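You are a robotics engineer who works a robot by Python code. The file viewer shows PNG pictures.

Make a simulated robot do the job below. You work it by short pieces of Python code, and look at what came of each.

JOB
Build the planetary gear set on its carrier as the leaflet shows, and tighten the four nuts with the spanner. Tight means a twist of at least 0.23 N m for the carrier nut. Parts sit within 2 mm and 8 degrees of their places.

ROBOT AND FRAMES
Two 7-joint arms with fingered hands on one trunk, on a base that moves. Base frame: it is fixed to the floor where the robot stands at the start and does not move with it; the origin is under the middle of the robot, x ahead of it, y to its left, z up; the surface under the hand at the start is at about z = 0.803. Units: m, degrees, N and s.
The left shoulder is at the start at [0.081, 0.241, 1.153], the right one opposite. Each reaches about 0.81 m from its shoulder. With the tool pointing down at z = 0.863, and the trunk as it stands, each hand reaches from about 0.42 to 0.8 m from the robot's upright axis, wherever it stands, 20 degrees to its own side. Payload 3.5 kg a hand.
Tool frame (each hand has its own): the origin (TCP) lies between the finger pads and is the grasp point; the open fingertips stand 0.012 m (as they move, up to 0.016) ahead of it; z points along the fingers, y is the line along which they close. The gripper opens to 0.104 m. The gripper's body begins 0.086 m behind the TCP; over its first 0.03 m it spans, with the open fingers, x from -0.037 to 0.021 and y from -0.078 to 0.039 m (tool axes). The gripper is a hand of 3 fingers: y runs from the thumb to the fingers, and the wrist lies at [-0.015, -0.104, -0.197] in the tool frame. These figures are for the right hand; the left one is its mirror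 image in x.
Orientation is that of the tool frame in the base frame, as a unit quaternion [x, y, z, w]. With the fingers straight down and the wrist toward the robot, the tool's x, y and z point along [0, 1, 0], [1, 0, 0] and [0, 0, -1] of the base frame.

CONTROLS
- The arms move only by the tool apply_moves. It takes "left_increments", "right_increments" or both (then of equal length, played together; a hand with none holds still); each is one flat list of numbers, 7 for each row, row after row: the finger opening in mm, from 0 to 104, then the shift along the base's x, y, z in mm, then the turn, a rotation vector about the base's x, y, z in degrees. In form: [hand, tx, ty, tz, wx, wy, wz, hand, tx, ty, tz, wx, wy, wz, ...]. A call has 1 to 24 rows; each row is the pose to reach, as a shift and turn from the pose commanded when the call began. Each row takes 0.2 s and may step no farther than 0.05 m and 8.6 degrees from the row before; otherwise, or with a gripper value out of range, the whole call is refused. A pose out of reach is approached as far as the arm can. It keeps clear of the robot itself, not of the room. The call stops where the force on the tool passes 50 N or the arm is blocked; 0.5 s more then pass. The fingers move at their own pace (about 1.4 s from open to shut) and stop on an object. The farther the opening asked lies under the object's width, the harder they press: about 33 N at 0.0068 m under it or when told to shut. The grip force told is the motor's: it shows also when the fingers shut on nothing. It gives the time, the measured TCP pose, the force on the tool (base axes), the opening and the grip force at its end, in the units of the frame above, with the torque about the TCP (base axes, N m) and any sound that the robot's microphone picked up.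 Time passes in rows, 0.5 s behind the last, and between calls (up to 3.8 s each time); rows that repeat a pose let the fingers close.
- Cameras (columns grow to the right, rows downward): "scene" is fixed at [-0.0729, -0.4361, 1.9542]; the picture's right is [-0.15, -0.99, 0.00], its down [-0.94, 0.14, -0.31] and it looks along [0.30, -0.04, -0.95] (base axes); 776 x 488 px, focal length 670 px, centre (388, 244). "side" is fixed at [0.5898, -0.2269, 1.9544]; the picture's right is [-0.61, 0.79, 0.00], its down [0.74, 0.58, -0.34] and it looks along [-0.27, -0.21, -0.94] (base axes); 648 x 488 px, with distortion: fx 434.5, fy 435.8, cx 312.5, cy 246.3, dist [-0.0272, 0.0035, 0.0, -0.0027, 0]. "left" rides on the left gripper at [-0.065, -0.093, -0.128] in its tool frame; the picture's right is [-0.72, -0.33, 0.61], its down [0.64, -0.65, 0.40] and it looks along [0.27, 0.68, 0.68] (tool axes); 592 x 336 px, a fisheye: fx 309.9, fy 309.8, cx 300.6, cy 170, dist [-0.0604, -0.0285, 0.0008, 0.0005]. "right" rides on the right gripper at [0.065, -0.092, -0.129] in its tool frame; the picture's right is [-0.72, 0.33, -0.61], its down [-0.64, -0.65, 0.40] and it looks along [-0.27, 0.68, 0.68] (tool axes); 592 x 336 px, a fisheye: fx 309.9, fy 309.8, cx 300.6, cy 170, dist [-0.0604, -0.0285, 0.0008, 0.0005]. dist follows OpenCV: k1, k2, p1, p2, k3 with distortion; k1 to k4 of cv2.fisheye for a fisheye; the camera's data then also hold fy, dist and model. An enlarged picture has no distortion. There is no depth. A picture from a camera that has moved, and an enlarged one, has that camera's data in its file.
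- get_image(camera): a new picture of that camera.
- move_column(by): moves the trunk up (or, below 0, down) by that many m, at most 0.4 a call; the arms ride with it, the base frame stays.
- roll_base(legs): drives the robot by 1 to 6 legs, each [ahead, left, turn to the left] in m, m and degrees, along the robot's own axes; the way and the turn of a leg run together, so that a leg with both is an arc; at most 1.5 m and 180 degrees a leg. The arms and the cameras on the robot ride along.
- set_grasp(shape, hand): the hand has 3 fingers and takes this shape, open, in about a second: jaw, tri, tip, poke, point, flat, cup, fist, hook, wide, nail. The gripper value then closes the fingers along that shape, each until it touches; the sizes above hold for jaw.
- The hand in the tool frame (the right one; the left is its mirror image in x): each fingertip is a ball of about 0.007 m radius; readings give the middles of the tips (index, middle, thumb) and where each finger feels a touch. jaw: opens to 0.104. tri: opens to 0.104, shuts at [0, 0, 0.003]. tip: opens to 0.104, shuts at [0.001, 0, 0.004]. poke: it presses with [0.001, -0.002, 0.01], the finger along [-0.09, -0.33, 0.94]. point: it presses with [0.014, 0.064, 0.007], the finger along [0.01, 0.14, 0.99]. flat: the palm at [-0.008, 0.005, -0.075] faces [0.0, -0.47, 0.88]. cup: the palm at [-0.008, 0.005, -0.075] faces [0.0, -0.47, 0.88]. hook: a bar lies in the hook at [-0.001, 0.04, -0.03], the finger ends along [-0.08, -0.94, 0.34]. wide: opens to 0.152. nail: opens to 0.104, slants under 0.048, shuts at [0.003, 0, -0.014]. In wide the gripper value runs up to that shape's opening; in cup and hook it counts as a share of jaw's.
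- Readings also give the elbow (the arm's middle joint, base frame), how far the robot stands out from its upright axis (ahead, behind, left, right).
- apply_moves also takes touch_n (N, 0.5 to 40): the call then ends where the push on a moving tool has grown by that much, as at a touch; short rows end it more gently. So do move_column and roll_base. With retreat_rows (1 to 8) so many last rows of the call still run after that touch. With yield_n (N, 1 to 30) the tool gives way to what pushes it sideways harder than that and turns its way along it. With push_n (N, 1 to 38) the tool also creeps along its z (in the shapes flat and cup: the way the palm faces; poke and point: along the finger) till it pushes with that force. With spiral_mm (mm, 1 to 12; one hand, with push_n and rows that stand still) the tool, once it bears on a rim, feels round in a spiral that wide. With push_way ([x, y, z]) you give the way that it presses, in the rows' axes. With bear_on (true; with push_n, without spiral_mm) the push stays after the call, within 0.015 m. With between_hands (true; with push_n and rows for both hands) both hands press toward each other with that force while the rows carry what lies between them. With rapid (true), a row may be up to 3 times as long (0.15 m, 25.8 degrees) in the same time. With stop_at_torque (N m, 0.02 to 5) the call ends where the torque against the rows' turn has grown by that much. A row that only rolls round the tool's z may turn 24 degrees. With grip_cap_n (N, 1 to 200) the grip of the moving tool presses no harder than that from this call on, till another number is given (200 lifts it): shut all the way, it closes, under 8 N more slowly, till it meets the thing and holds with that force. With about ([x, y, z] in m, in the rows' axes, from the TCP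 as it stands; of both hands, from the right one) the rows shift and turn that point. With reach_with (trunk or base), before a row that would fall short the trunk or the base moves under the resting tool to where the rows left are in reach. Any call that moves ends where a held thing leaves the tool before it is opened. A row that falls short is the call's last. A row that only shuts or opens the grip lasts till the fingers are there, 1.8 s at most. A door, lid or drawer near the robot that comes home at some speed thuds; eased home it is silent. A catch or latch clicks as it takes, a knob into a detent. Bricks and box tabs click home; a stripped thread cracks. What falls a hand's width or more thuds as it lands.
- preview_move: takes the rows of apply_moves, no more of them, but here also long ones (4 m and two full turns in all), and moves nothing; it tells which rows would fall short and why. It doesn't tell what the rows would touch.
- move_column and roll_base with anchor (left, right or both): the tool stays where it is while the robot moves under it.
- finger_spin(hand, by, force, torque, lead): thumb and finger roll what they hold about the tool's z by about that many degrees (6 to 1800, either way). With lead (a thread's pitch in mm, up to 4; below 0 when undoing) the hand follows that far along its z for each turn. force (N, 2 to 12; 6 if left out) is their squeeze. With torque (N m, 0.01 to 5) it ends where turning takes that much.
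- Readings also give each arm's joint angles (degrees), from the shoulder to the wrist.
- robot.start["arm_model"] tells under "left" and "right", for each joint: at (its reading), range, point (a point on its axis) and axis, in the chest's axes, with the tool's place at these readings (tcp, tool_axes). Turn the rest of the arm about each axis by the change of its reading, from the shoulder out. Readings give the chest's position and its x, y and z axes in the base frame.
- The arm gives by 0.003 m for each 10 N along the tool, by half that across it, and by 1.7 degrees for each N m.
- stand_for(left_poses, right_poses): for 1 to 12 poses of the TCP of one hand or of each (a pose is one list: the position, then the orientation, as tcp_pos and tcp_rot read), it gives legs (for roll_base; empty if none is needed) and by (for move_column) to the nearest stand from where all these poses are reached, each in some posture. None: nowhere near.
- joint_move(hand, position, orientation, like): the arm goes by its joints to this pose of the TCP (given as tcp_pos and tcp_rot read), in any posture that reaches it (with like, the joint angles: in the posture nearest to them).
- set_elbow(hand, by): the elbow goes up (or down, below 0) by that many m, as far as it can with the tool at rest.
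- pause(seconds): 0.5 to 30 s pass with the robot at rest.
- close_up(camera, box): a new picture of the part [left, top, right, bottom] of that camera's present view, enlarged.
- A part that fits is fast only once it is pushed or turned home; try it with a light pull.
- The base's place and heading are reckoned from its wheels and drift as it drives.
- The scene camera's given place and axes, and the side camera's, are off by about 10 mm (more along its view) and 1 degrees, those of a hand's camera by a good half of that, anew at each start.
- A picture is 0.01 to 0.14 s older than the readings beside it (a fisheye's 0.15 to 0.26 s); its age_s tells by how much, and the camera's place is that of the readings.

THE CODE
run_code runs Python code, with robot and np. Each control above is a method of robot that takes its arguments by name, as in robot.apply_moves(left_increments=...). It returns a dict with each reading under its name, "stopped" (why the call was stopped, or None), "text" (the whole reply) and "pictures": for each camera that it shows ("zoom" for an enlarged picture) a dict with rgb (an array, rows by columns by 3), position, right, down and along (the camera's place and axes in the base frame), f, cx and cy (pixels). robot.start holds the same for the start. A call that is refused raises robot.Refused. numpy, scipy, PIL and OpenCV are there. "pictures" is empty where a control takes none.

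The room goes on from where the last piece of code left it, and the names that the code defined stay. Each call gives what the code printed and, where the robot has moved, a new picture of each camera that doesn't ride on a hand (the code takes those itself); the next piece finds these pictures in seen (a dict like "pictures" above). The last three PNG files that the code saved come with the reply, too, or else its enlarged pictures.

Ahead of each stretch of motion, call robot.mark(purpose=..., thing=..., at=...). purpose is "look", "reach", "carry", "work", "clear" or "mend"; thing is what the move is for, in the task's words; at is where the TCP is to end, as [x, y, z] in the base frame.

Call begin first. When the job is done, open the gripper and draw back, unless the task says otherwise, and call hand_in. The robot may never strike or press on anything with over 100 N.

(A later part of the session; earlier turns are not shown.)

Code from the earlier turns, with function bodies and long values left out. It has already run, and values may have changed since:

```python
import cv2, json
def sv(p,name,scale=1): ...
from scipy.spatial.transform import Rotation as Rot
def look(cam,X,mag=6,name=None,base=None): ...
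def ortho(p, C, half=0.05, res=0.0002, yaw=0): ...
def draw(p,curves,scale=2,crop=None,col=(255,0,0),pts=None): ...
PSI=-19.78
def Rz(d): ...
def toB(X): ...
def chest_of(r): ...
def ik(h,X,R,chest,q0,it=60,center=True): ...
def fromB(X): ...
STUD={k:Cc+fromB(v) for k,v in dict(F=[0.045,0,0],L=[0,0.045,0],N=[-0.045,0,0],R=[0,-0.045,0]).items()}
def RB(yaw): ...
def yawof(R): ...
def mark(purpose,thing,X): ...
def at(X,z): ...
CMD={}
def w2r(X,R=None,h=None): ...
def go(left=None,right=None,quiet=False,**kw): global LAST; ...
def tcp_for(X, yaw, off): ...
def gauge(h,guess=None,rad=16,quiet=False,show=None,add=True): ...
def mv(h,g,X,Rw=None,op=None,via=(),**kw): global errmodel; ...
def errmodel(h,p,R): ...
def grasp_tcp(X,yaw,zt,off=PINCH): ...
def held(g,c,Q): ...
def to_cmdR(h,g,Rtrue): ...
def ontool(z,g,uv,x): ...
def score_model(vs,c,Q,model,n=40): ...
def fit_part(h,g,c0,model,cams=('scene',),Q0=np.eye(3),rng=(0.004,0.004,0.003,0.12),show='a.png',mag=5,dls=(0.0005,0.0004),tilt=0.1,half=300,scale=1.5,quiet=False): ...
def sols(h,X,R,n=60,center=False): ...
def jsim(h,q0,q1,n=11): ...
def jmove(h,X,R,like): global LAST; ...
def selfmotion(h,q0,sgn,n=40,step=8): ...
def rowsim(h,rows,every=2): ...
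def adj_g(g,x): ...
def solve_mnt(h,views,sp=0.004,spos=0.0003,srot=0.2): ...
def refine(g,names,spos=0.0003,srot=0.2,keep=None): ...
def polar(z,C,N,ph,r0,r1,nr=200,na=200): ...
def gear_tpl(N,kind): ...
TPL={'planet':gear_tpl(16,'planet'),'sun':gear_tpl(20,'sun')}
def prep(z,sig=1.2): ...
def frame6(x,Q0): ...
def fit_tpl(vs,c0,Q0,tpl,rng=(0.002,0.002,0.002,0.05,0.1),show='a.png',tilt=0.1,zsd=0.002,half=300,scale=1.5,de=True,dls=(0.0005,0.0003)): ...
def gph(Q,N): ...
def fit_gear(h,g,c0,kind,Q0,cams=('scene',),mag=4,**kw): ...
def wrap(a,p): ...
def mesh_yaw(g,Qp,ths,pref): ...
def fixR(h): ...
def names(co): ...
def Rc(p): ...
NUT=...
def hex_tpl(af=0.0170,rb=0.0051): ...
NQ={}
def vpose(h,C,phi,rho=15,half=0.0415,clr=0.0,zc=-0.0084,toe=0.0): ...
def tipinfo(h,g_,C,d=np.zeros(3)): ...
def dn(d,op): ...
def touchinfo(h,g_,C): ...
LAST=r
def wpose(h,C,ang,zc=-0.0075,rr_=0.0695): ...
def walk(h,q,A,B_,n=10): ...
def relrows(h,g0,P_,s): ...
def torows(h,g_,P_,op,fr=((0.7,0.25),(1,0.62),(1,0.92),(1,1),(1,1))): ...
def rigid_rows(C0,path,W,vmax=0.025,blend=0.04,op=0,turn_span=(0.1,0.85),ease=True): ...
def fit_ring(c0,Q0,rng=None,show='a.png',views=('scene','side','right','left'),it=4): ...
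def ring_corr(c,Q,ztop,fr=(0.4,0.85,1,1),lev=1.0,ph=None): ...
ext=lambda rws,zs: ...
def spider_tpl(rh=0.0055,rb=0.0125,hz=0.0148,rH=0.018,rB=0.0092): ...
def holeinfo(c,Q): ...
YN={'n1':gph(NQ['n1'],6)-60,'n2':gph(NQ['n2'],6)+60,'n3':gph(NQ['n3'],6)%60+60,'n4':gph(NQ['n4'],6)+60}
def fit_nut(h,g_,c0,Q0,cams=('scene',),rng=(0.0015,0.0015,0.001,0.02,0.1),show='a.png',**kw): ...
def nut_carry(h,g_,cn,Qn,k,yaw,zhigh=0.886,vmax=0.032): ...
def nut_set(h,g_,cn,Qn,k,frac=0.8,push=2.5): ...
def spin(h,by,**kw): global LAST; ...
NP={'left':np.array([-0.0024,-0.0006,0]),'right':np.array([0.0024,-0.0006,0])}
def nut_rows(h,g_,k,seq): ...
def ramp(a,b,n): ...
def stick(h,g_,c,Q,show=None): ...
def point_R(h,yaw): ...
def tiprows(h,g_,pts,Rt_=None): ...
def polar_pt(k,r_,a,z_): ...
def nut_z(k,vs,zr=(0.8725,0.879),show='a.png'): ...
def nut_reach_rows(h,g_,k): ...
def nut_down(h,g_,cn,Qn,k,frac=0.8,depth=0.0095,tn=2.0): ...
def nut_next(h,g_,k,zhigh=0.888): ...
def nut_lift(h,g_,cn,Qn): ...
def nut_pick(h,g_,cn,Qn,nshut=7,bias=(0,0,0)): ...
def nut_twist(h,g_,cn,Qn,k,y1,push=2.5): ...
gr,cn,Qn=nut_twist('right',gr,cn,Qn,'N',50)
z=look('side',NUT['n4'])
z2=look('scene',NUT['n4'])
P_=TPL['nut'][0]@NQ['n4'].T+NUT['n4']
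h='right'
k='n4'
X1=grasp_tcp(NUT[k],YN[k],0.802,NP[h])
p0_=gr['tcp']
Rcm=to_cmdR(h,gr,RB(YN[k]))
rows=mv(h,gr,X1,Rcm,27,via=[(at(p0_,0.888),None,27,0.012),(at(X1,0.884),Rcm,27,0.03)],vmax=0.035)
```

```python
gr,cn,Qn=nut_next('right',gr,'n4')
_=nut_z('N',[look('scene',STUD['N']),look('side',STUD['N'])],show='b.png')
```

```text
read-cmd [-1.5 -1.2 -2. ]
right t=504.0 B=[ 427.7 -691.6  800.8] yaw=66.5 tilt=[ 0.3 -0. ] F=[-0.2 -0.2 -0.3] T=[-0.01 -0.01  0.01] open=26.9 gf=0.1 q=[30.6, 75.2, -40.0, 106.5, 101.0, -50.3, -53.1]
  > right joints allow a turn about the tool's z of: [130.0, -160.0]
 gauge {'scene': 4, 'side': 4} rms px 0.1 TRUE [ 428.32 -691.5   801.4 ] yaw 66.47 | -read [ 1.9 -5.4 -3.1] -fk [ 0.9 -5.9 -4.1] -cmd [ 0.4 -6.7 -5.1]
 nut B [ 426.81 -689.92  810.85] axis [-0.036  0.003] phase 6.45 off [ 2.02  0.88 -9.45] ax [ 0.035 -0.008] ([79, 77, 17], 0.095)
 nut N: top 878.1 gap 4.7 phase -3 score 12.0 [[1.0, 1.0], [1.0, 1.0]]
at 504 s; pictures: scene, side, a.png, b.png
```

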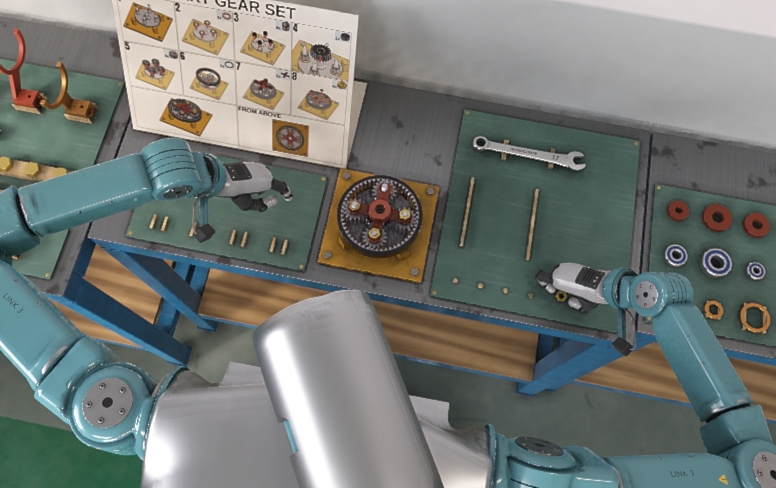

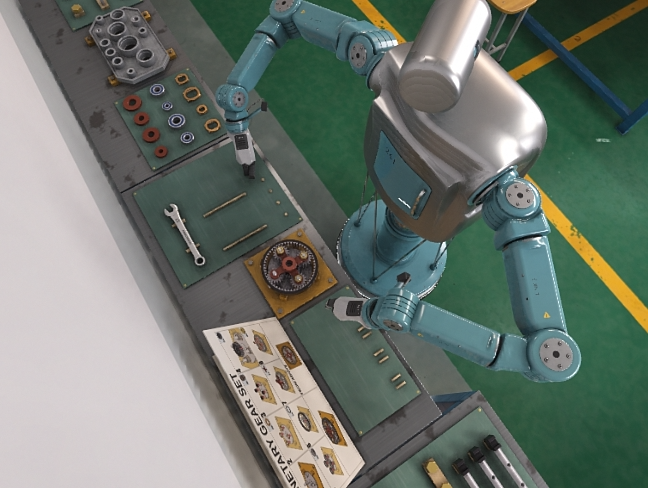

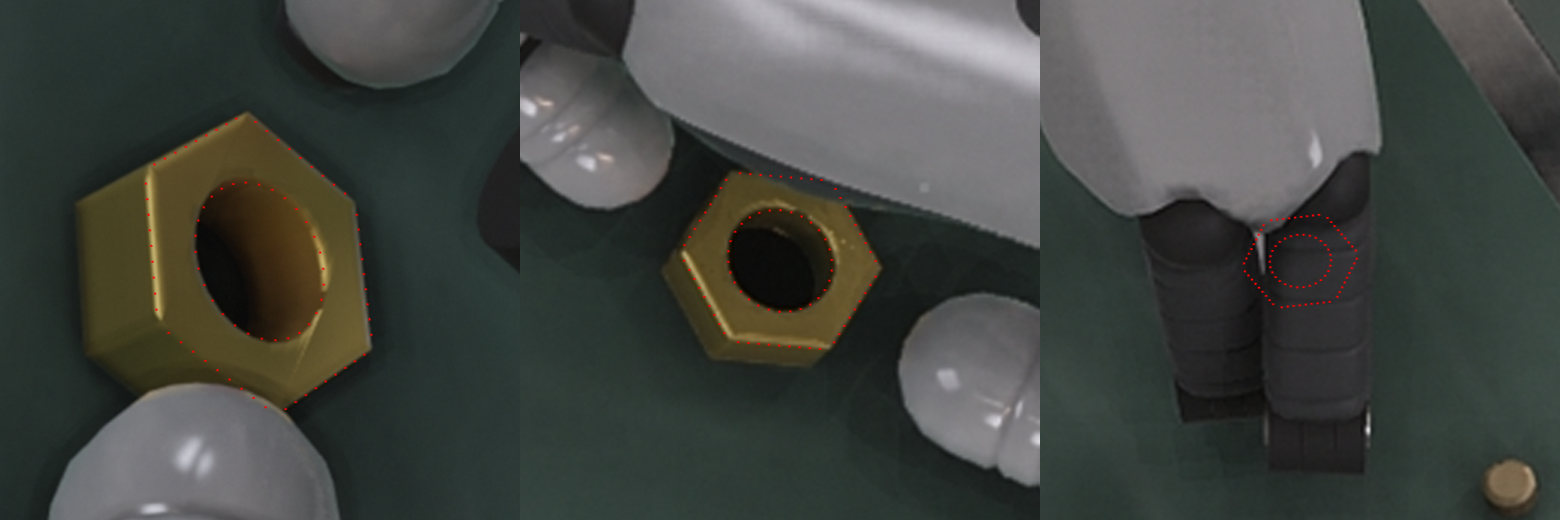

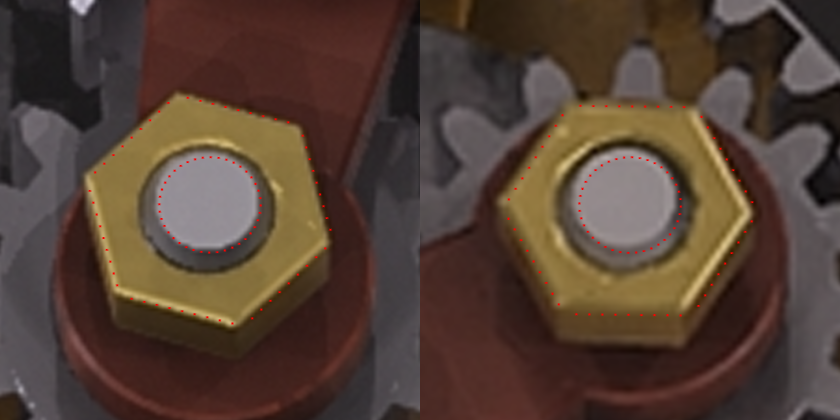

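```python
mark('reach','nut',at(gr['tcp'],0.797))
r=nut_pick('right',gr,cn,Qn,nshut=6)
if r['right_finger_force']>4: gr,cn,Qn=nut_lift('right',gr,cn,Qn)
```

```text
trim [0.6 1.3 0. ] -3.6
  (resync)
  read-cmd [-1.4 -0.6 -4.4]
right t=504.8 B=[ 428.4 -689.7  794.8] yaw=66.6 tilt=[ 0.5 -0.1] F=[-0.   0.3  5. ] T=[-0.04  0.04  0.01] open=27.1 gf=0.0 q=[30.5, 74.3, -40.3, 105.9, 100.3, -50.1, -53.2]
  > right_touch: [[0.0063, 0.0166, -0.0072], -, [0.0016, -0.0215, -0.0067]]
  > right joints allow a turn about the tool's z of: [130.0, -160.0]
  (resync)
  read-cmd [-0.9 -0.3 -1.2]
right t=506.6 B=[ 428.1 -689.8  794.4] yaw=66.6 tilt=[ 0.5 -0.1] F=[-0.5 -0.8  2.7] T=[-0.01 -0.    0.  ] open=13.4 gf=5.1 q=[30.4, 74.3, -40.3, 105.9, 100.3, -50.1, -53.3]
  > right_touch: [[0.0018, 0.0098, -0.0103], -, [0.0023, -0.0097, -0.0134]]
  > right joints allow a turn about the tool's z of: [130.0, -160.0]
[[2.8, 13.1, -14.0], [-8.1, -4.1, -55.1], [3.8, -16.0, -15.1]]
  read-cmd [ 0.5 -0.9 -1. ]
right t=507.9 B=[ 429.  -690.5  814.1] yaw=66.5 tilt=[ 0.3 -0. ] F=[-0.6  0.1  0.1] T=[0.01 0.03 0.  ] open=12.8 gf=5.1 q=[31.4, 76.1, -39.1, 107.7, 101.4, -51.5, -51.8]
  > right_touch: [[0.002, 0.0087, -0.0124], -, [0.0022, -0.009, -0.0125]]
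  > right joints allow a turn about the tool's z of: [170.0, -160.0]
 gauge {'scene': 4, 'side': 4} rms px 0.11 TRUE [ 429.02 -690.56  813.93] yaw 66.54 | -read [ 1.3 -5.7 -3.9] -fk [ 0.7 -5.5 -4.5] -cmd [ 1.8 -6.6 -4.8]
 nut B [ 427.26 -689.23  829.55] axis [-0.023  0.054] phase 4.25 off [  2.17   0.63 -15.61] ax [0.044 0.046] ([60, 48], 0.082)
at 508 s; pictures: scene, side, a.png
```

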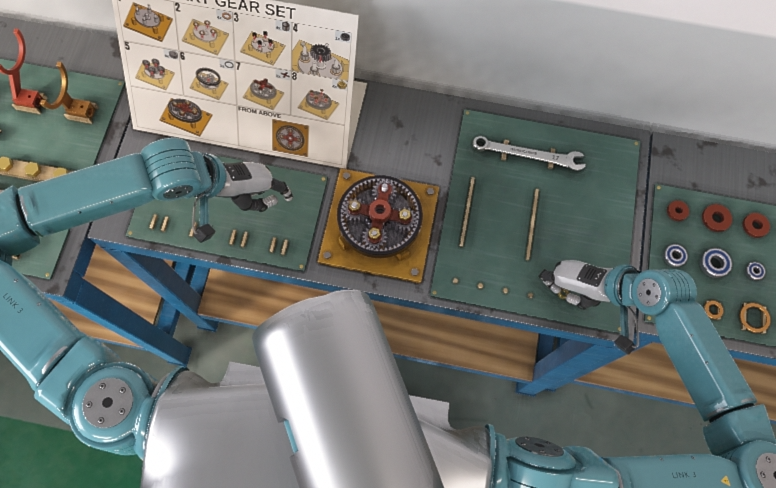

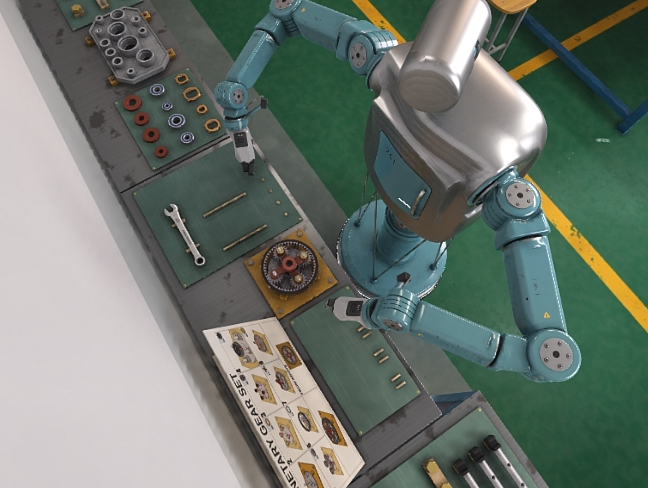

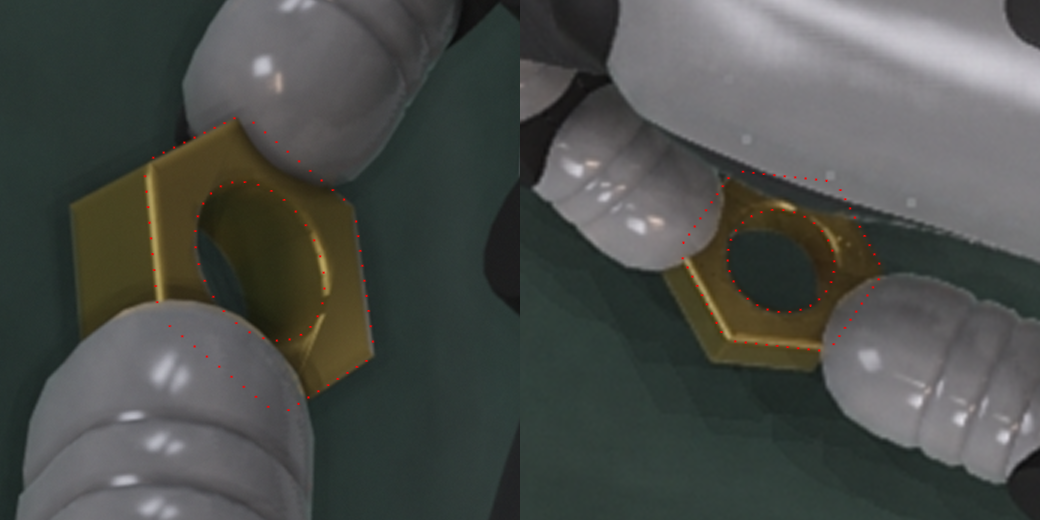

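```python
gr,cn,Qn=nut_carry('right',gr,cn,Qn,'F',108)
```

```text
[ 33  76 -39 109 100 -53 -49] [ 0.15 -0.89  1.08] 0.0
   [ 57  48 -46 106  88 -75 -36] [ 0.26 -0.81  1.02] 0.0
   [ 74  12 -56  68  87 -84 -58] [ 0.37 -0.64  1.04] 0.0
   [ 75   7 -58  59  87 -84 -64] [ 0.37 -0.61  1.04] 0.0
  read-cmd [ 0.7  0.8 -1.9]
right t=511.4 B=[ 544.6 -345.2  874.8] yaw=107.8 tilt=[ 0.  -0.1] F=[ 0.1 -0.4 -0.2] T=[ 0.03 -0.01  0.02] open=12.8 gf=4.6 q=[74.6, 6.4, -56.3, 59.6, 85.7, -83.9, -63.6]
  > right_touch: [[0.0028, 0.0086, -0.0119], -, [0.0019, -0.0088, -0.0135]]
  > right joints allow a turn about the tool's z of: [140.0, -20.0]
 gauge {'scene': 4, 'side': 4} rms px 0.21 TRUE [ 543.98 -346.79  874.46] yaw 107.85 | -read [ 1.7 -7.8 -3.7] -fk [ 2.2 -6.8 -4. ] -cmd [ 2.4 -7.  -5.7]
 nut B [ 542.1  -346.51  889.81] axis [-0.043  0.035] phase -12.79 off [  1.67   0.85 -15.35] ax [0.028 0.048] ([57, 65], 0.077)
bottom err [-0.04  0.52  2.09]
at 511 s; pictures: scene, side, a.png
```

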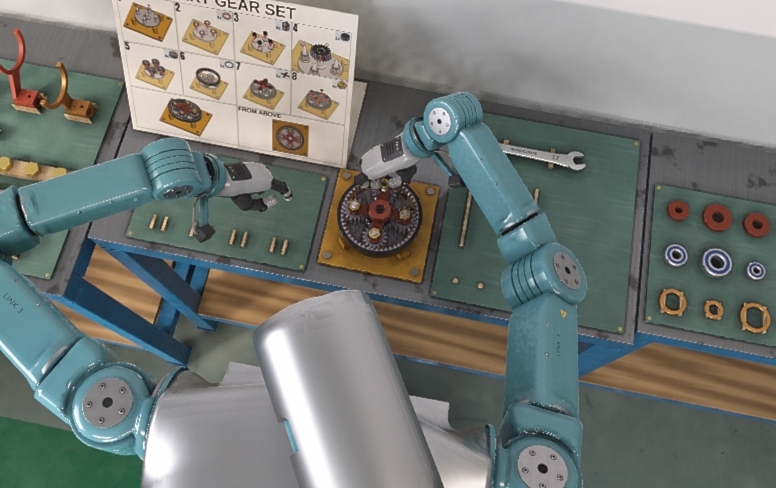

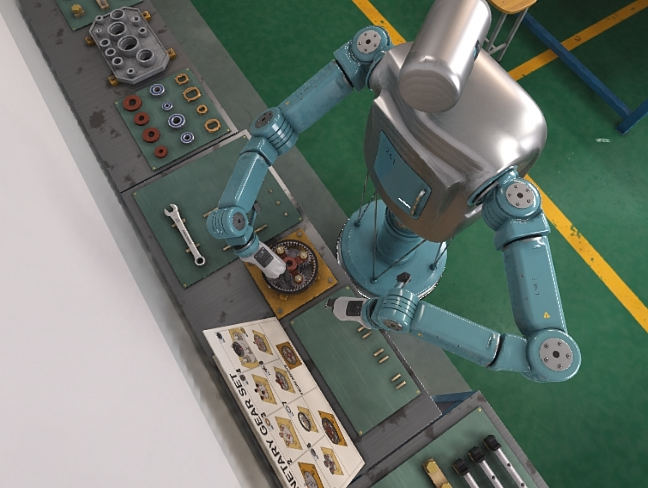

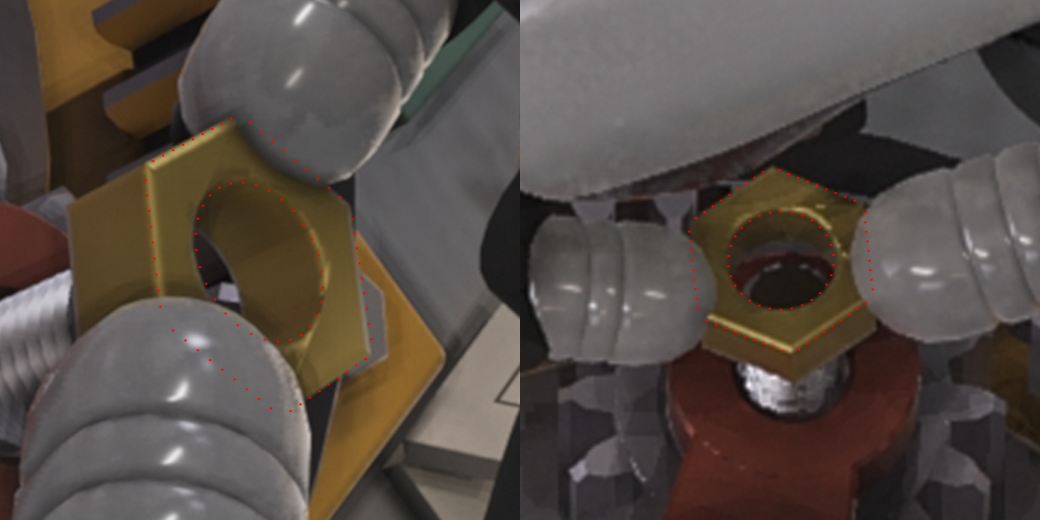

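```python
gr,cn,Qn=nut_down('right',gr,cn,Qn,'F')
```

```text
trim [-0.13 -0.29 -1.32] [ 2.2  0.7 -0. ]
  read-cmd [ 1.1  0.  -1.9]
right t=513.5 B=[ 544.7 -346.4  863.1] yaw=107.7 tilt=[1.6 1.4] F=[-1.8  0.5  1.5] T=[-0.02  0.03  0.01] open=11.7 gf=4.8 q=[73.6, 5.7, -55.5, 56.3, 86.7, -83.5, -66.4]
  > right_touch: [[0.0024, 0.0069, -0.0117], -, [0.0018, -0.0103, -0.0141]]
  > right joints allow a turn about the tool's z of: [190.0, -20.0]
 gauge {'scene': 4, 'side': 4} rms px 0.13 TRUE [ 544.72 -345.99  862.81] yaw 107.77 | -read [ 2.2 -5.9 -3.8] -fk [ 2.  -6.  -4.2] -cmd [ 3.3 -5.9 -5.7]
 nut B [ 542.7  -347.54  878.21] axis [-0.086  0.072] phase -15.16 off [  2.6   -0.31 -15.38] ax [0.073 0.129] ([57, 54], 0.1)
bottom err [ 0.92 -0.82 -9.47]
at 514 s; pictures: scene, side, a.png
```

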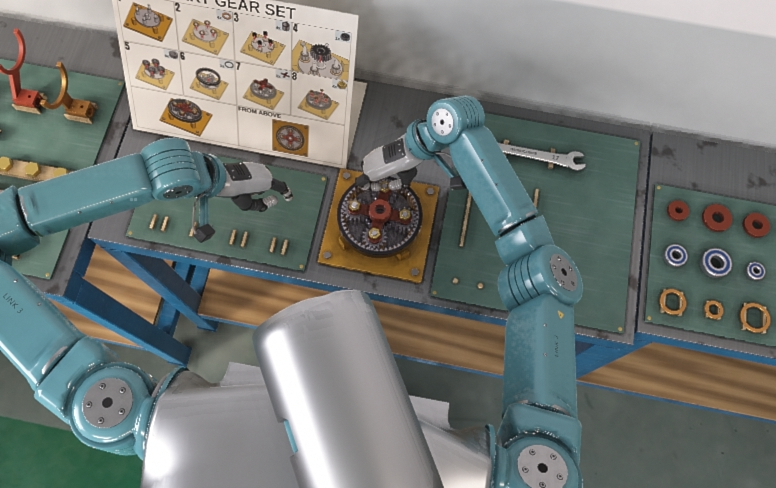

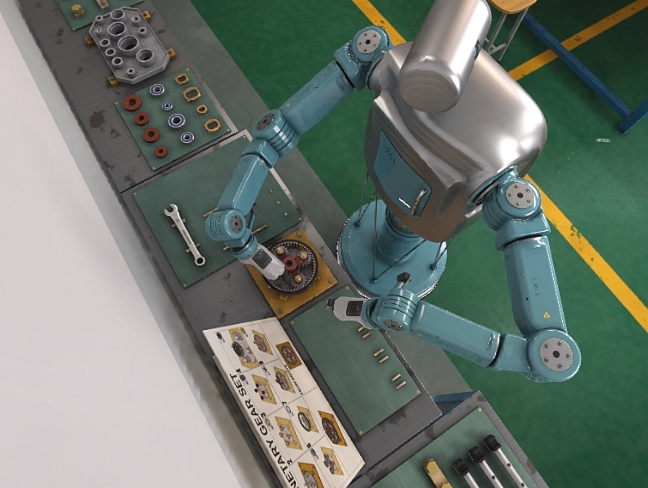

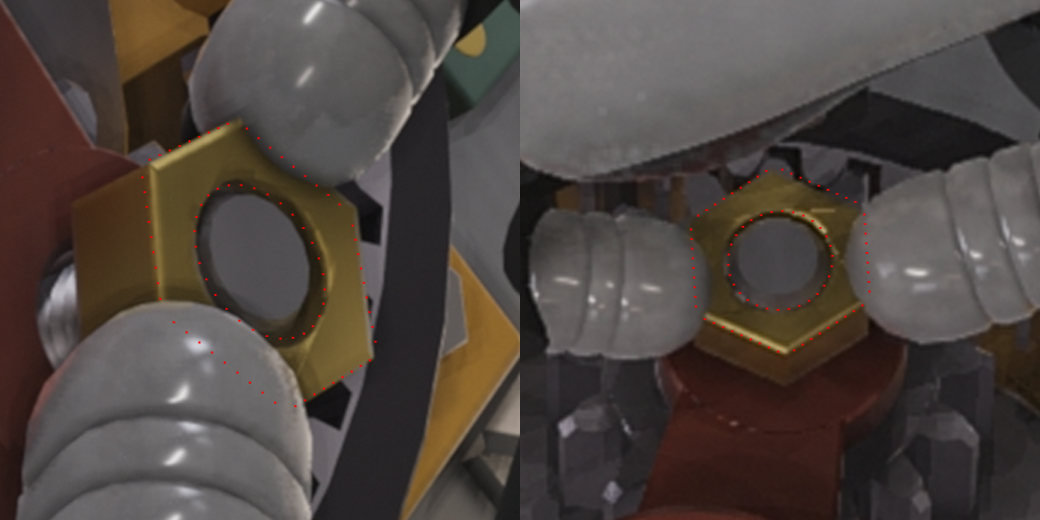

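```python
gr,cn,Qn=nut_twist('right',gr,cn,Qn,'F',48)
```

```text
[[  0.   -0.1   0.5  -0.4  -0.    0.   -7.5]
 [  0.    0.8  -1.6  -1.    0.    0.  -59.8]]
   [ 71   9 -55  64  84 -80 -57] [ 0.36 -0.62  1.03] 0.0
   [ 66  16 -57  84  66 -68 -17] [ 0.34 -0.66  1.  ] 0.0
   [ 63  17 -58  94  46 -70  14] [ 0.33 -0.66  0.99] 0.0
  (resync)
  read-cmd [ 0.9  1.  -3.4]
right t=515.5 B=[ 544.7 -347.3  860.6] yaw=48.0 tilt=[ 2.3 -1. ] F=[-0.1 -0.8  0.9] T=[ 0.01  0.   -0.01] open=11.8 gf=4.4 q=[61.3, 16.4, -56.5, 94.1, 44.5, -70.6, 13.1]
  > right_touch: [[0.0011, 0.0067, -0.0113], -, [0.0026, -0.0105, -0.014]]
  > right joints allow a turn about the tool's z of: [90.0, -80.0]
 gauge {'scene': 4, 'side': 4} rms px 0.31 TRUE [ 544.87 -347.79  861.07] yaw 48.19 | -read [ 1.3 -7.4 -3. ] -fk [ 1.2 -7.  -4.7] -cmd [ 1.3 -7.2 -3.9]
 nut B [ 542.46 -347.18  876.98] axis [0.006 0.058] phase -12.67 off [  2.41  -0.5  -15.92] ax [0.048 0.088] ([61, 37], 0.084)
at 516 s; pictures: scene, side, a.png
```

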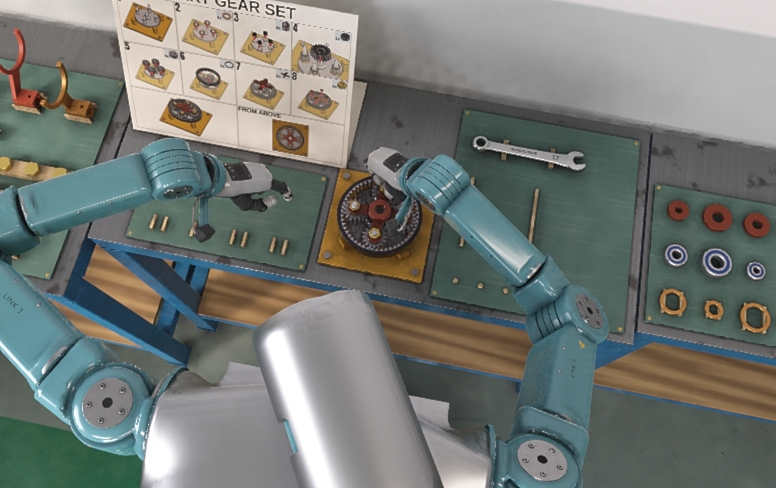

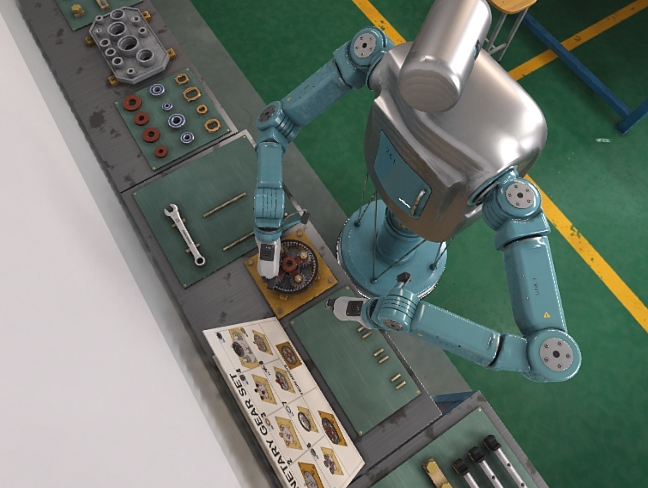

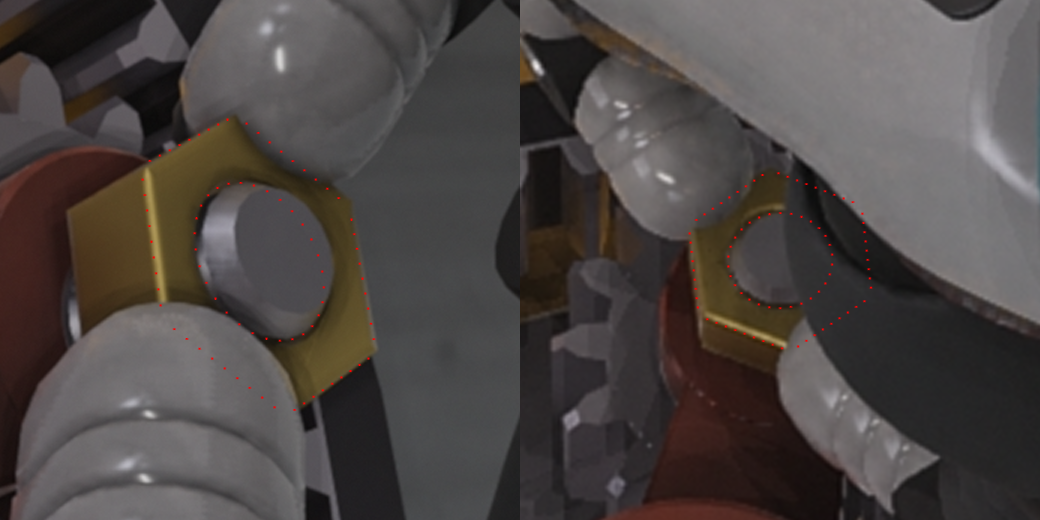

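```python
S0=fromB(np.array([0.691,-0.597,0.8198]))
zs={}
for cam in('scene','side'):
    for nm,v_ in(('ring',-0.52),('mid',-0.595),('jaw',-0.675)):
        zs[cam,nm]=look(cam,fromB(np.array([0.691,v_,0.818])))
sv(np.hstack([zs['scene',n]['rgb'] for n in('ring','jaw')]),'a.png')
sv(np.hstack([zs['side',n]['rgb'] for n in('ring','jaw')]),'b.png')
```

```text
(p, C, half=0.05, res=0.0002, yaw=0)
at 516 s; pictures: a.png, b.png
```

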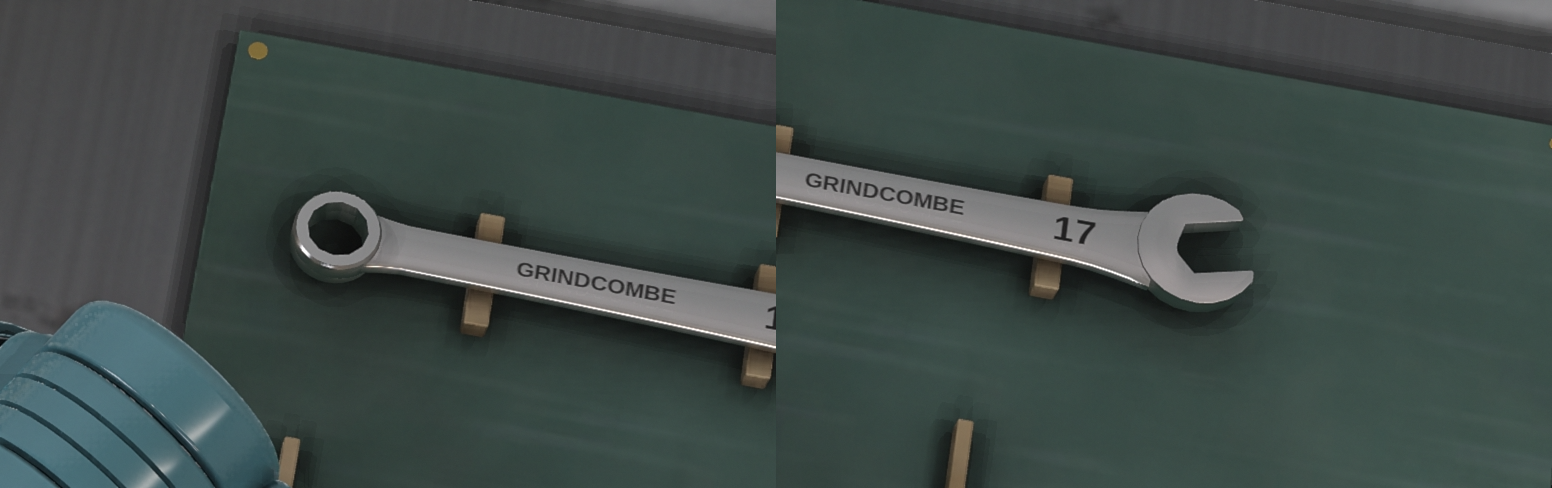

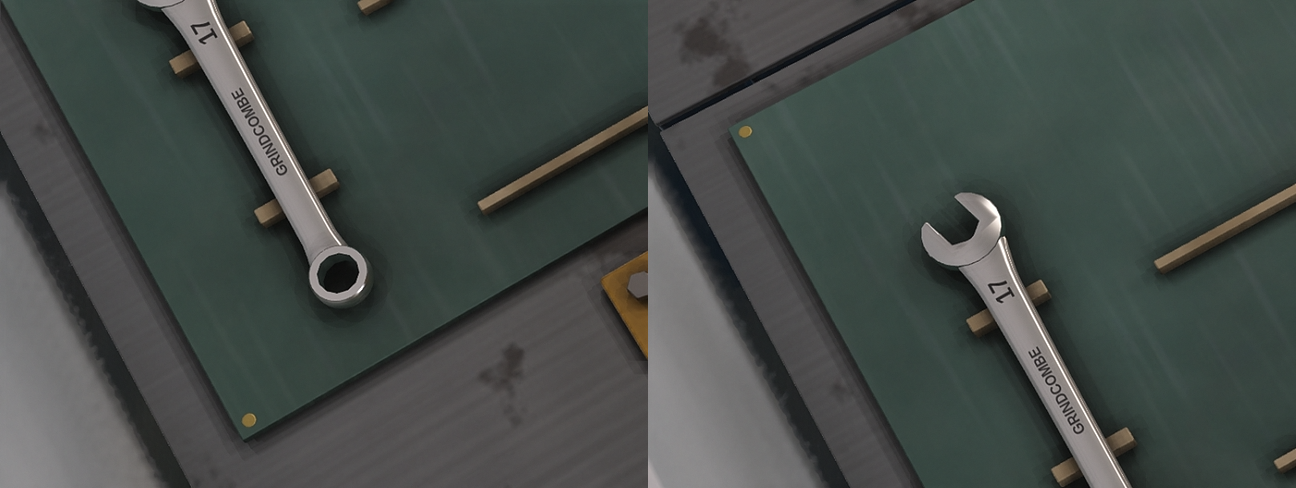

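```python
def grid(im,half,res,step=0.005):
    im=im.copy(); n=im.shape[0]
    for a in np.arange(-half,half+1e-9,step):
        x=int(round((a+half)/res))
        for b in np.arange(-half,half+1e-9,step):
            y=int(round((b+half)/res)); cv2.circle(im,(x,y),1 if (abs(a)>1e-6 or abs(b)>1e-6) else 3,(255,0,0),-1)
    return im
Cr=fromB(np.array([0.6922,-0.5033,0.8198])); Cj=fromB(np.array([0.692,-0.688,0.8185]))
r1=np.hstack([grid(ortho(zs[c,'ring'],Cr,0.025,0.00008,PSI),0.025,0.00008) for c in('scene','side')])
r2=np.hstack([grid(ortho(zs[c,'jaw'],Cj,0.025,0.00008,PSI),0.025,0.00008) for c in('scene','side')])
sv(r1,'a.png'); sv(r2,'b.png')
```

```text
at 516 s; pictures: a.png, b.png
```

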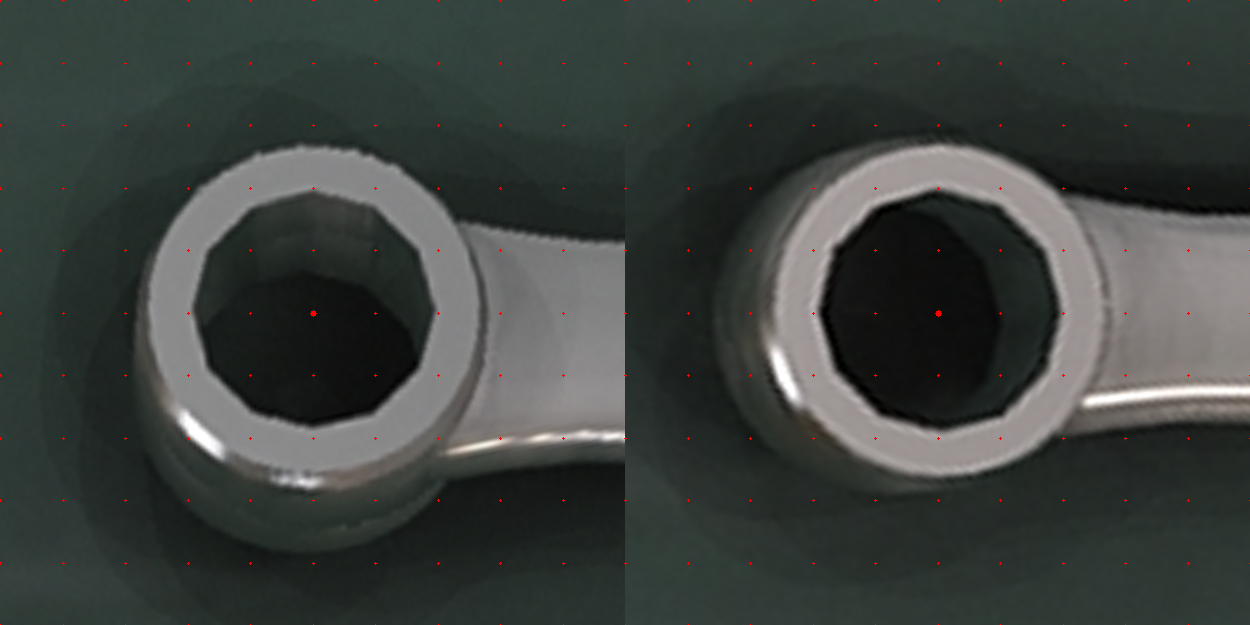

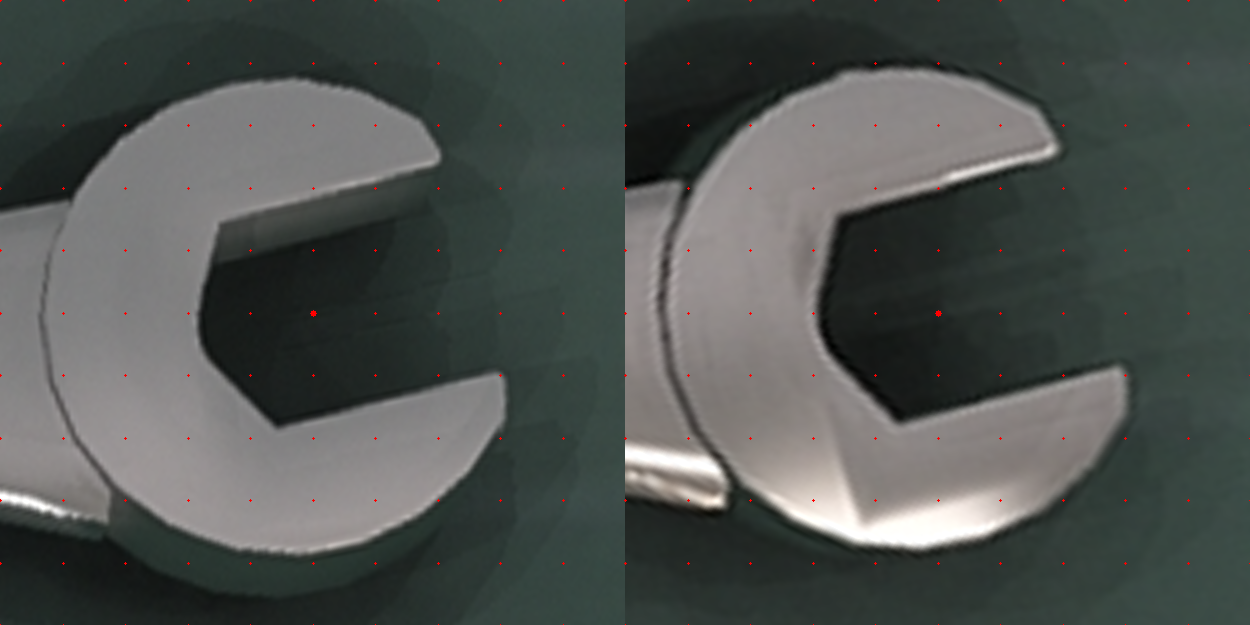

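```python
print([ (j['range']) for j in robot.start['arm_model']['right']['joints']] if 'joints' in robot.start['arm_model']['right'] else robot.start['arm_model']['right'])
P_=TPL['nut'][0]; print('nut R',np.hypot(P_[:54,0],P_[:54,1]).min(),np.hypot(P_[:54,0],P_[:54,1]).max())
```

```text
{'at': [2.5, 73.2, 50.48, 125.59, 83.0, -100.86, 22.41], 'range': [[-66.0, 170.0], [-23.0, 147.0], [-147.0, 147.0], [2.0, 144.0], [-164.0, 164.0], [-115.0, 115.0], [-172.0, 172.0]], 'point': [[0.02, -0.1735, 0.0], [0.02, -0.2405, 0.0], [0.0211, -0.3271, -0.0261], [0.0411, -0.5357, -0.0651], [0.0946, -0.5283, 0.0114], [0.1861, -0.4571, 0.161], [0.2262, -0.4572, 0.1234]], 'axis': [[0.0, -1.0, 0.0], [-0.9991, 0.0, -0.0436], [0.0126, -0.9573, -0.2888], [-0.7972, -0.1839, 0.575], [0.4835, 0.3757, 0.7906], [0.2616, -0.9239, 0.2791], [0.7293, -0.0003, -0.6842]], 'slides': [False, False, False, False, False, False, False], 'tcp': [0.3227, -0.4422, -0.0155], 'tool_axes': [[-0.0008, 1.0, -0.0013], [0.9853, 0.001, 0.1706], [0.1706, -0.0011, -0.9853]]}
nut R 0.0085 0.00939414711402797
at 516 s; pictures: none, as the robot has not moved
```

```python
ch=chest_of(LAST); q0=np.array([58,25,-60,110,45,-75,20.])
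def dirB(a): return fromB(np.array([np.cos(np.radians(a)),np.sin(np.radians(a)),0.]))
OUT={'F':0,'L':90,'N':180,'R':270}
dg=0.088
for k in 'LNRF':
    print(k)
    ths=np.arange(40,321,10); res={}
    for seq in (ths[ths>=140],ths[ths<140][::-1]):
        q=q0.copy()
        for th in seq:
            X=at(STUD[k]+dg*dirB(th),0.873); p,R=w2r(X,RB(th-90),'right')
            q,e,m,j,el=ik('right',p,R,ch,q,it=30,center=False); res[th]=(q.copy(),e,m,j,el)
    for th in ths:
        if abs((th-OUT[k]+180)%360-180)<=130:
            q,e,m,j,el=res[th]; print('  ',th,np.round(q).astype(int),round(e,4),round(m),j,np.round(toB(el),2))
```

```text
L
   40 [  85  -23  -80   34   34 -103  111] 0.123 0 2 [ 0.34 -0.45  1.09]
   50 [ 82 -23 -78  36  28 -99 103] 0.1249 0 2 [ 0.34 -0.45  1.08]
   60 [  77  -23  -72   47   18 -101   95] 0.0681 0 2 [ 0.34 -0.45  1.06]
   70 [  70  -23  -66   58    9 -101   84] 0.0243 0 2 [ 0.32 -0.46  1.03]
   80 [  65  -22  -64   67    5 -101   75] 0.0 1 2 [ 0.32 -0.46  1.01]
   90 [ 63 -17 -66  76   8 -99  69] 0.0 6 2 [ 0.32 -0.48  1.  ]
   100 [ 62 -13 -67  84  12 -97  63] 0.0 10 2 [ 0.32 -0.5   0.99]
   110 [ 62  -9 -68  90  16 -94  56] 0.0 14 2 [ 0.32 -0.52  0.98]
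   120 [ 61  -5 -68  96  21 -91  49] 0.0 18 2 [ 0.33 -0.54  0.98]
   130 [ 61  -1 -68 100  26 -87  41] 0.0 22 2 [ 0.33 -0.57  0.98]
   140 [ 61   3 -68 104  33 -83  33] 0.0 26 2 [ 0.33 -0.59  0.98]
   150 [ 62   7 -67 106  41 -79  23] 0.0 30 2 [ 0.33 -0.61  0.98]
   160 [ 63  11 -67 107  49 -76  13] 0.0 34 2 [ 0.34 -0.63  0.98]
   170 [ 64  14 -66 107  58 -74   1] 0.0 37 2 [ 0.34 -0.64  0.99]
   180 [ 65  16 -66 105  68 -73 -12] 0.0 39 4 [ 0.34 -0.66  1.  ]
   190 [ 67  18 -66 102  76 -74 -26] 0.0 41 2 [ 0.34 -0.66  1.  ]
   200 [ 68  18 -65  98  84 -77 -39] 0.0 38 6 [ 0.35 -0.67  1.01]
   210 [ 70  17 -65  93  91 -82 -52] 0.0 33 6 [ 0.35 -0.66  1.02]
   220 [ 72  16 -65  87  95 -87 -64] 0.0 28 6 [ 0.36 -0.66  1.03]
   320 [  95  -17  -97   17   87 -115 -167] 0.223 0 6 [ 0.37 -0.48  1.13]
N
   50 [  61  -22  -58   68   -5 -115   92] 0.0245 0 6 [ 0.31 -0.46  1.  ]
   60 [  60  -19  -62   76   -1 -115   87] 0.0108 0 6 [ 0.31 -0.48  0.99]
   70 [  59  -16  -64   83    1 -114   82] 0.0 1 6 [ 0.31 -0.49  0.98]
   80 [  58  -12  -66   90    4 -112   77] 0.0 3 6 [ 0.31 -0.51  0.97]
   90 [  58   -9  -68   96    7 -109   71] 0.0 6 6 [ 0.31 -0.52  0.97]
   100 [  57   -5  -69  102   11 -106   65] 0.0 9 6 [ 0.31 -0.54  0.96]
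   110 [  57   -2  -69  108   15 -102   59] 0.0 13 6 [ 0.32 -0.56  0.96]
   120 [ 57   2 -70 113  20 -98  53] 0.0 17 6 [ 0.32 -0.58  0.96]
   130 [ 57   7 -69 117  25 -94  46] 0.0 21 6 [ 0.32 -0.61  0.96]
   140 [ 57  11 -69 120  31 -89  37] 0.0 24 4 [ 0.32 -0.63  0.96]
   150 [ 58  15 -68 122  39 -84  28] 0.0 22 4 [ 0.32 -0.65  0.97]
   160 [ 59  19 -67 123  47 -79  18] 0.0 21 4 [ 0.32 -0.67  0.97]
   170 [ 60  23 -67 122  57 -75   6] 0.0 22 4 [ 0.32 -0.69  0.98]
   180 [ 62  26 -66 120  67 -73  -7] 0.0 24 4 [ 0.32 -0.71  0.99]
   190 [ 64  28 -66 118  76 -73 -20] 0.0 26 4 [ 0.32 -0.72  1.  ]
   200 [ 65  29 -66 114  85 -75 -34] 0.0 30 4 [ 0.33 -0.72  1.01]
   210 [ 67  29 -66 109  92 -79 -47] 0.0 35 4 [ 0.33 -0.72  1.01]
   220 [ 69  27 -66 104  97 -85 -59] 0.0 30 6 [ 0.34 -0.71  1.02]
   230 [ 71  25 -67  98 101 -91 -71] 0.0 24 6 [ 0.34 -0.7   1.03]
   240 [ 73  23 -68  91 103 -97 -82] 0.0 18 6 [ 0.35 -0.69  1.04]
   250 [  75   20  -69   84  103 -103  -93] 0.0 12 6 [ 0.36 -0.67  1.04]
   260 [  78   16  -71   77  103 -109 -104] 0.0 6 6 [ 0.37 -0.65  1.05]
   270 [  80   12  -74   70  101 -114 -116] 0.0 1 6 [ 0.38 -0.63  1.06]
   280 [  85    7  -81   62  102 -115 -129] 0.0003 0 6 [ 0.38 -0.61  1.08]
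   290 [  90    3  -89   55  103 -115 -143] 0.0009 0 6 [ 0.39 -0.58  1.1 ]
   300 [  93   -3  -97   47  104 -115 -156] 0.0014 0 6 [ 0.38 -0.55  1.12]
   310 [  95   -9 -103   40  103 -115 -170] 0.0018 0 6 [ 0.38 -0.52  1.13]
R
   40 [  67  -17  -54   60   -1 -115   95] 0.0 0 6 [ 0.33 -0.49  1.02]
   140 [ 58  19 -63 118  38 -83  30] 0.0 26 4 [ 0.32 -0.67  0.97]
   150 [ 59  23 -63 119  47 -78  20] 0.0 25 4 [ 0.32 -0.69  0.98]
   160 [ 60  27 -62 119  56 -75   8] 0.0 25 4 [ 0.31 -0.71  0.99]
   170 [ 61  30 -62 117  65 -72  -5] 0.0 27 4 [ 0.31 -0.73  1.  ]
   180 [ 62  32 -62 115  75 -72 -19] 0.0 29 4 [ 0.31 -0.74  1.  ]
   190 [ 64  33 -62 111  84 -74 -32] 0.0 33 4 [ 0.31 -0.74  1.01]
   200 [ 65  33 -62 106  91 -78 -46] 0.0 37 6 [ 0.32 -0.74  1.02]
   210 [ 67  32 -62 101  96 -84 -58] 0.0 31 6 [ 0.32 -0.74  1.02]
   220 [ 69  30 -63  95 100 -90 -70] 0.0 25 6 [ 0.33 -0.73  1.03]
   230 [ 72  28 -64  88 102 -96 -81] 0.0 19 6 [ 0.34 -0.72  1.04]
   240 [  74   25  -65   81  102 -103  -92] 0.0 12 6 [ 0.35 -0.7   1.04]
   250 [  77   21  -67   74  102 -109 -104] 0.0 6 6 [ 0.36 -0.68  1.05]
   260 [  80   17  -70   66  100 -114 -116] 0.0 1 6 [ 0.37 -0.66  1.06]
   270 [  85   13  -78   57  101 -115 -130] 0.0007 0 6 [ 0.38 -0.64  1.08]
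   280 [  90    7  -88   48  103 -115 -144] 0.0021 0 6 [ 0.39 -0.61  1.11]
   290 [  94    1  -97   39  104 -115 -159] 0.004 0 6 [ 0.39 -0.57  1.12]
   300 [  94   -7 -104   27  103 -115 -172] 0.0189 0 6 [ 0.38 -0.53  1.12]
   310 [  94  -12 -106   20   98 -115 -172] 0.0853 0 6 [ 0.37 -0.51  1.12]
   320 [  95  -13 -107   23   94 -115 -172] 0.1258 0 6 [ 0.37 -0.5   1.12]
F
   40 [170 -21  35   2 117 -10 -90] 1.5782 0 1 [ 0.16 -0.51  1.43]
   50 [ 80 -23 -64  32  14 -95  93] 0.0698 0 2 [ 0.34 -0.46  1.08]
   60 [ 73 -23 -59  47   5 -98  84] 0.0038 0 2 [ 0.33 -0.46  1.05]
   70 [ 69 -19 -60  59   6 -98  77] 0.0 4 2 [ 0.33 -0.48  1.03]
   80 [ 67 -15 -62  69   9 -97  71] 0.0 8 2 [ 0.33 -0.5   1.01]
   90 [ 65 -10 -63  77  12 -95  65] 0.0 13 2 [ 0.34 -0.52  1.  ]
   100 [ 64  -6 -64  84  16 -93  58] 0.0 17 2 [ 0.34 -0.54  0.99]
   110 [ 63  -2 -64  90  20 -90  51] 0.0 21 2 [ 0.34 -0.56  0.99]
   120 [ 63   2 -64  96  26 -86  44] 0.0 25 2 [ 0.34 -0.58  0.98]
   130 [ 63   6 -64 100  32 -82  35] 0.0 29 2 [ 0.34 -0.6   0.98]
   230 [ 76  15 -64  69  99 -98 -87] 0.0 17 6 [ 0.37 -0.65  1.05]
   240 [  79   11  -66   60   99 -105 -100] 0.0 10 6 [ 0.37 -0.63  1.06]
   250 [  82    6  -68   48   97 -110 -114] 0.0 5 6 [ 0.38 -0.6   1.08]
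   260 [  86   -2  -72   32   94 -115 -132] 0.0 0 6 [ 0.38 -0.56  1.09]
   270 [  92  -16  -79    2   89 -115 -158] 0.0153 0 6 [ 0.37 -0.49  1.12]
   280 [  93  -18  -82    2   87 -115 -167] 0.0362 0 6 [ 0.36 -0.48  1.12]
   290 [  93  -19  -86    2   85 -115 -172] 0.0653 0 4 [ 0.36 -0.47  1.13]
   300 [  94  -21  -89    2   83 -114 -172] 0.119 0 4 [ 0.36 -0.46  1.13]
   310 [  95  -22  -93    2   82 -114 -172] 0.1746 0 4 [ 0.35 -0.46  1.13]
   320 [  95  -23  -96    2   80 -114 -172] 0.2414 0 2 [ 0.35 -0.45  1.13]
at 516 s; pictures: none, as the robot has not moved
```

```python
za=robot.close_up(camera='scene',box=[235,60,365,165])['pictures']['zoom']; sv(za,'a.png',1.6)
zb=robot.close_up(camera='side',box=[205,315,315,400])['pictures']['zoom']; sv(np.ascontiguousarray(np.rot90(zb['rgb'],-1)),'b.png',1.6)
```

```text
at 516 s; pictures: a.png, b.png
```

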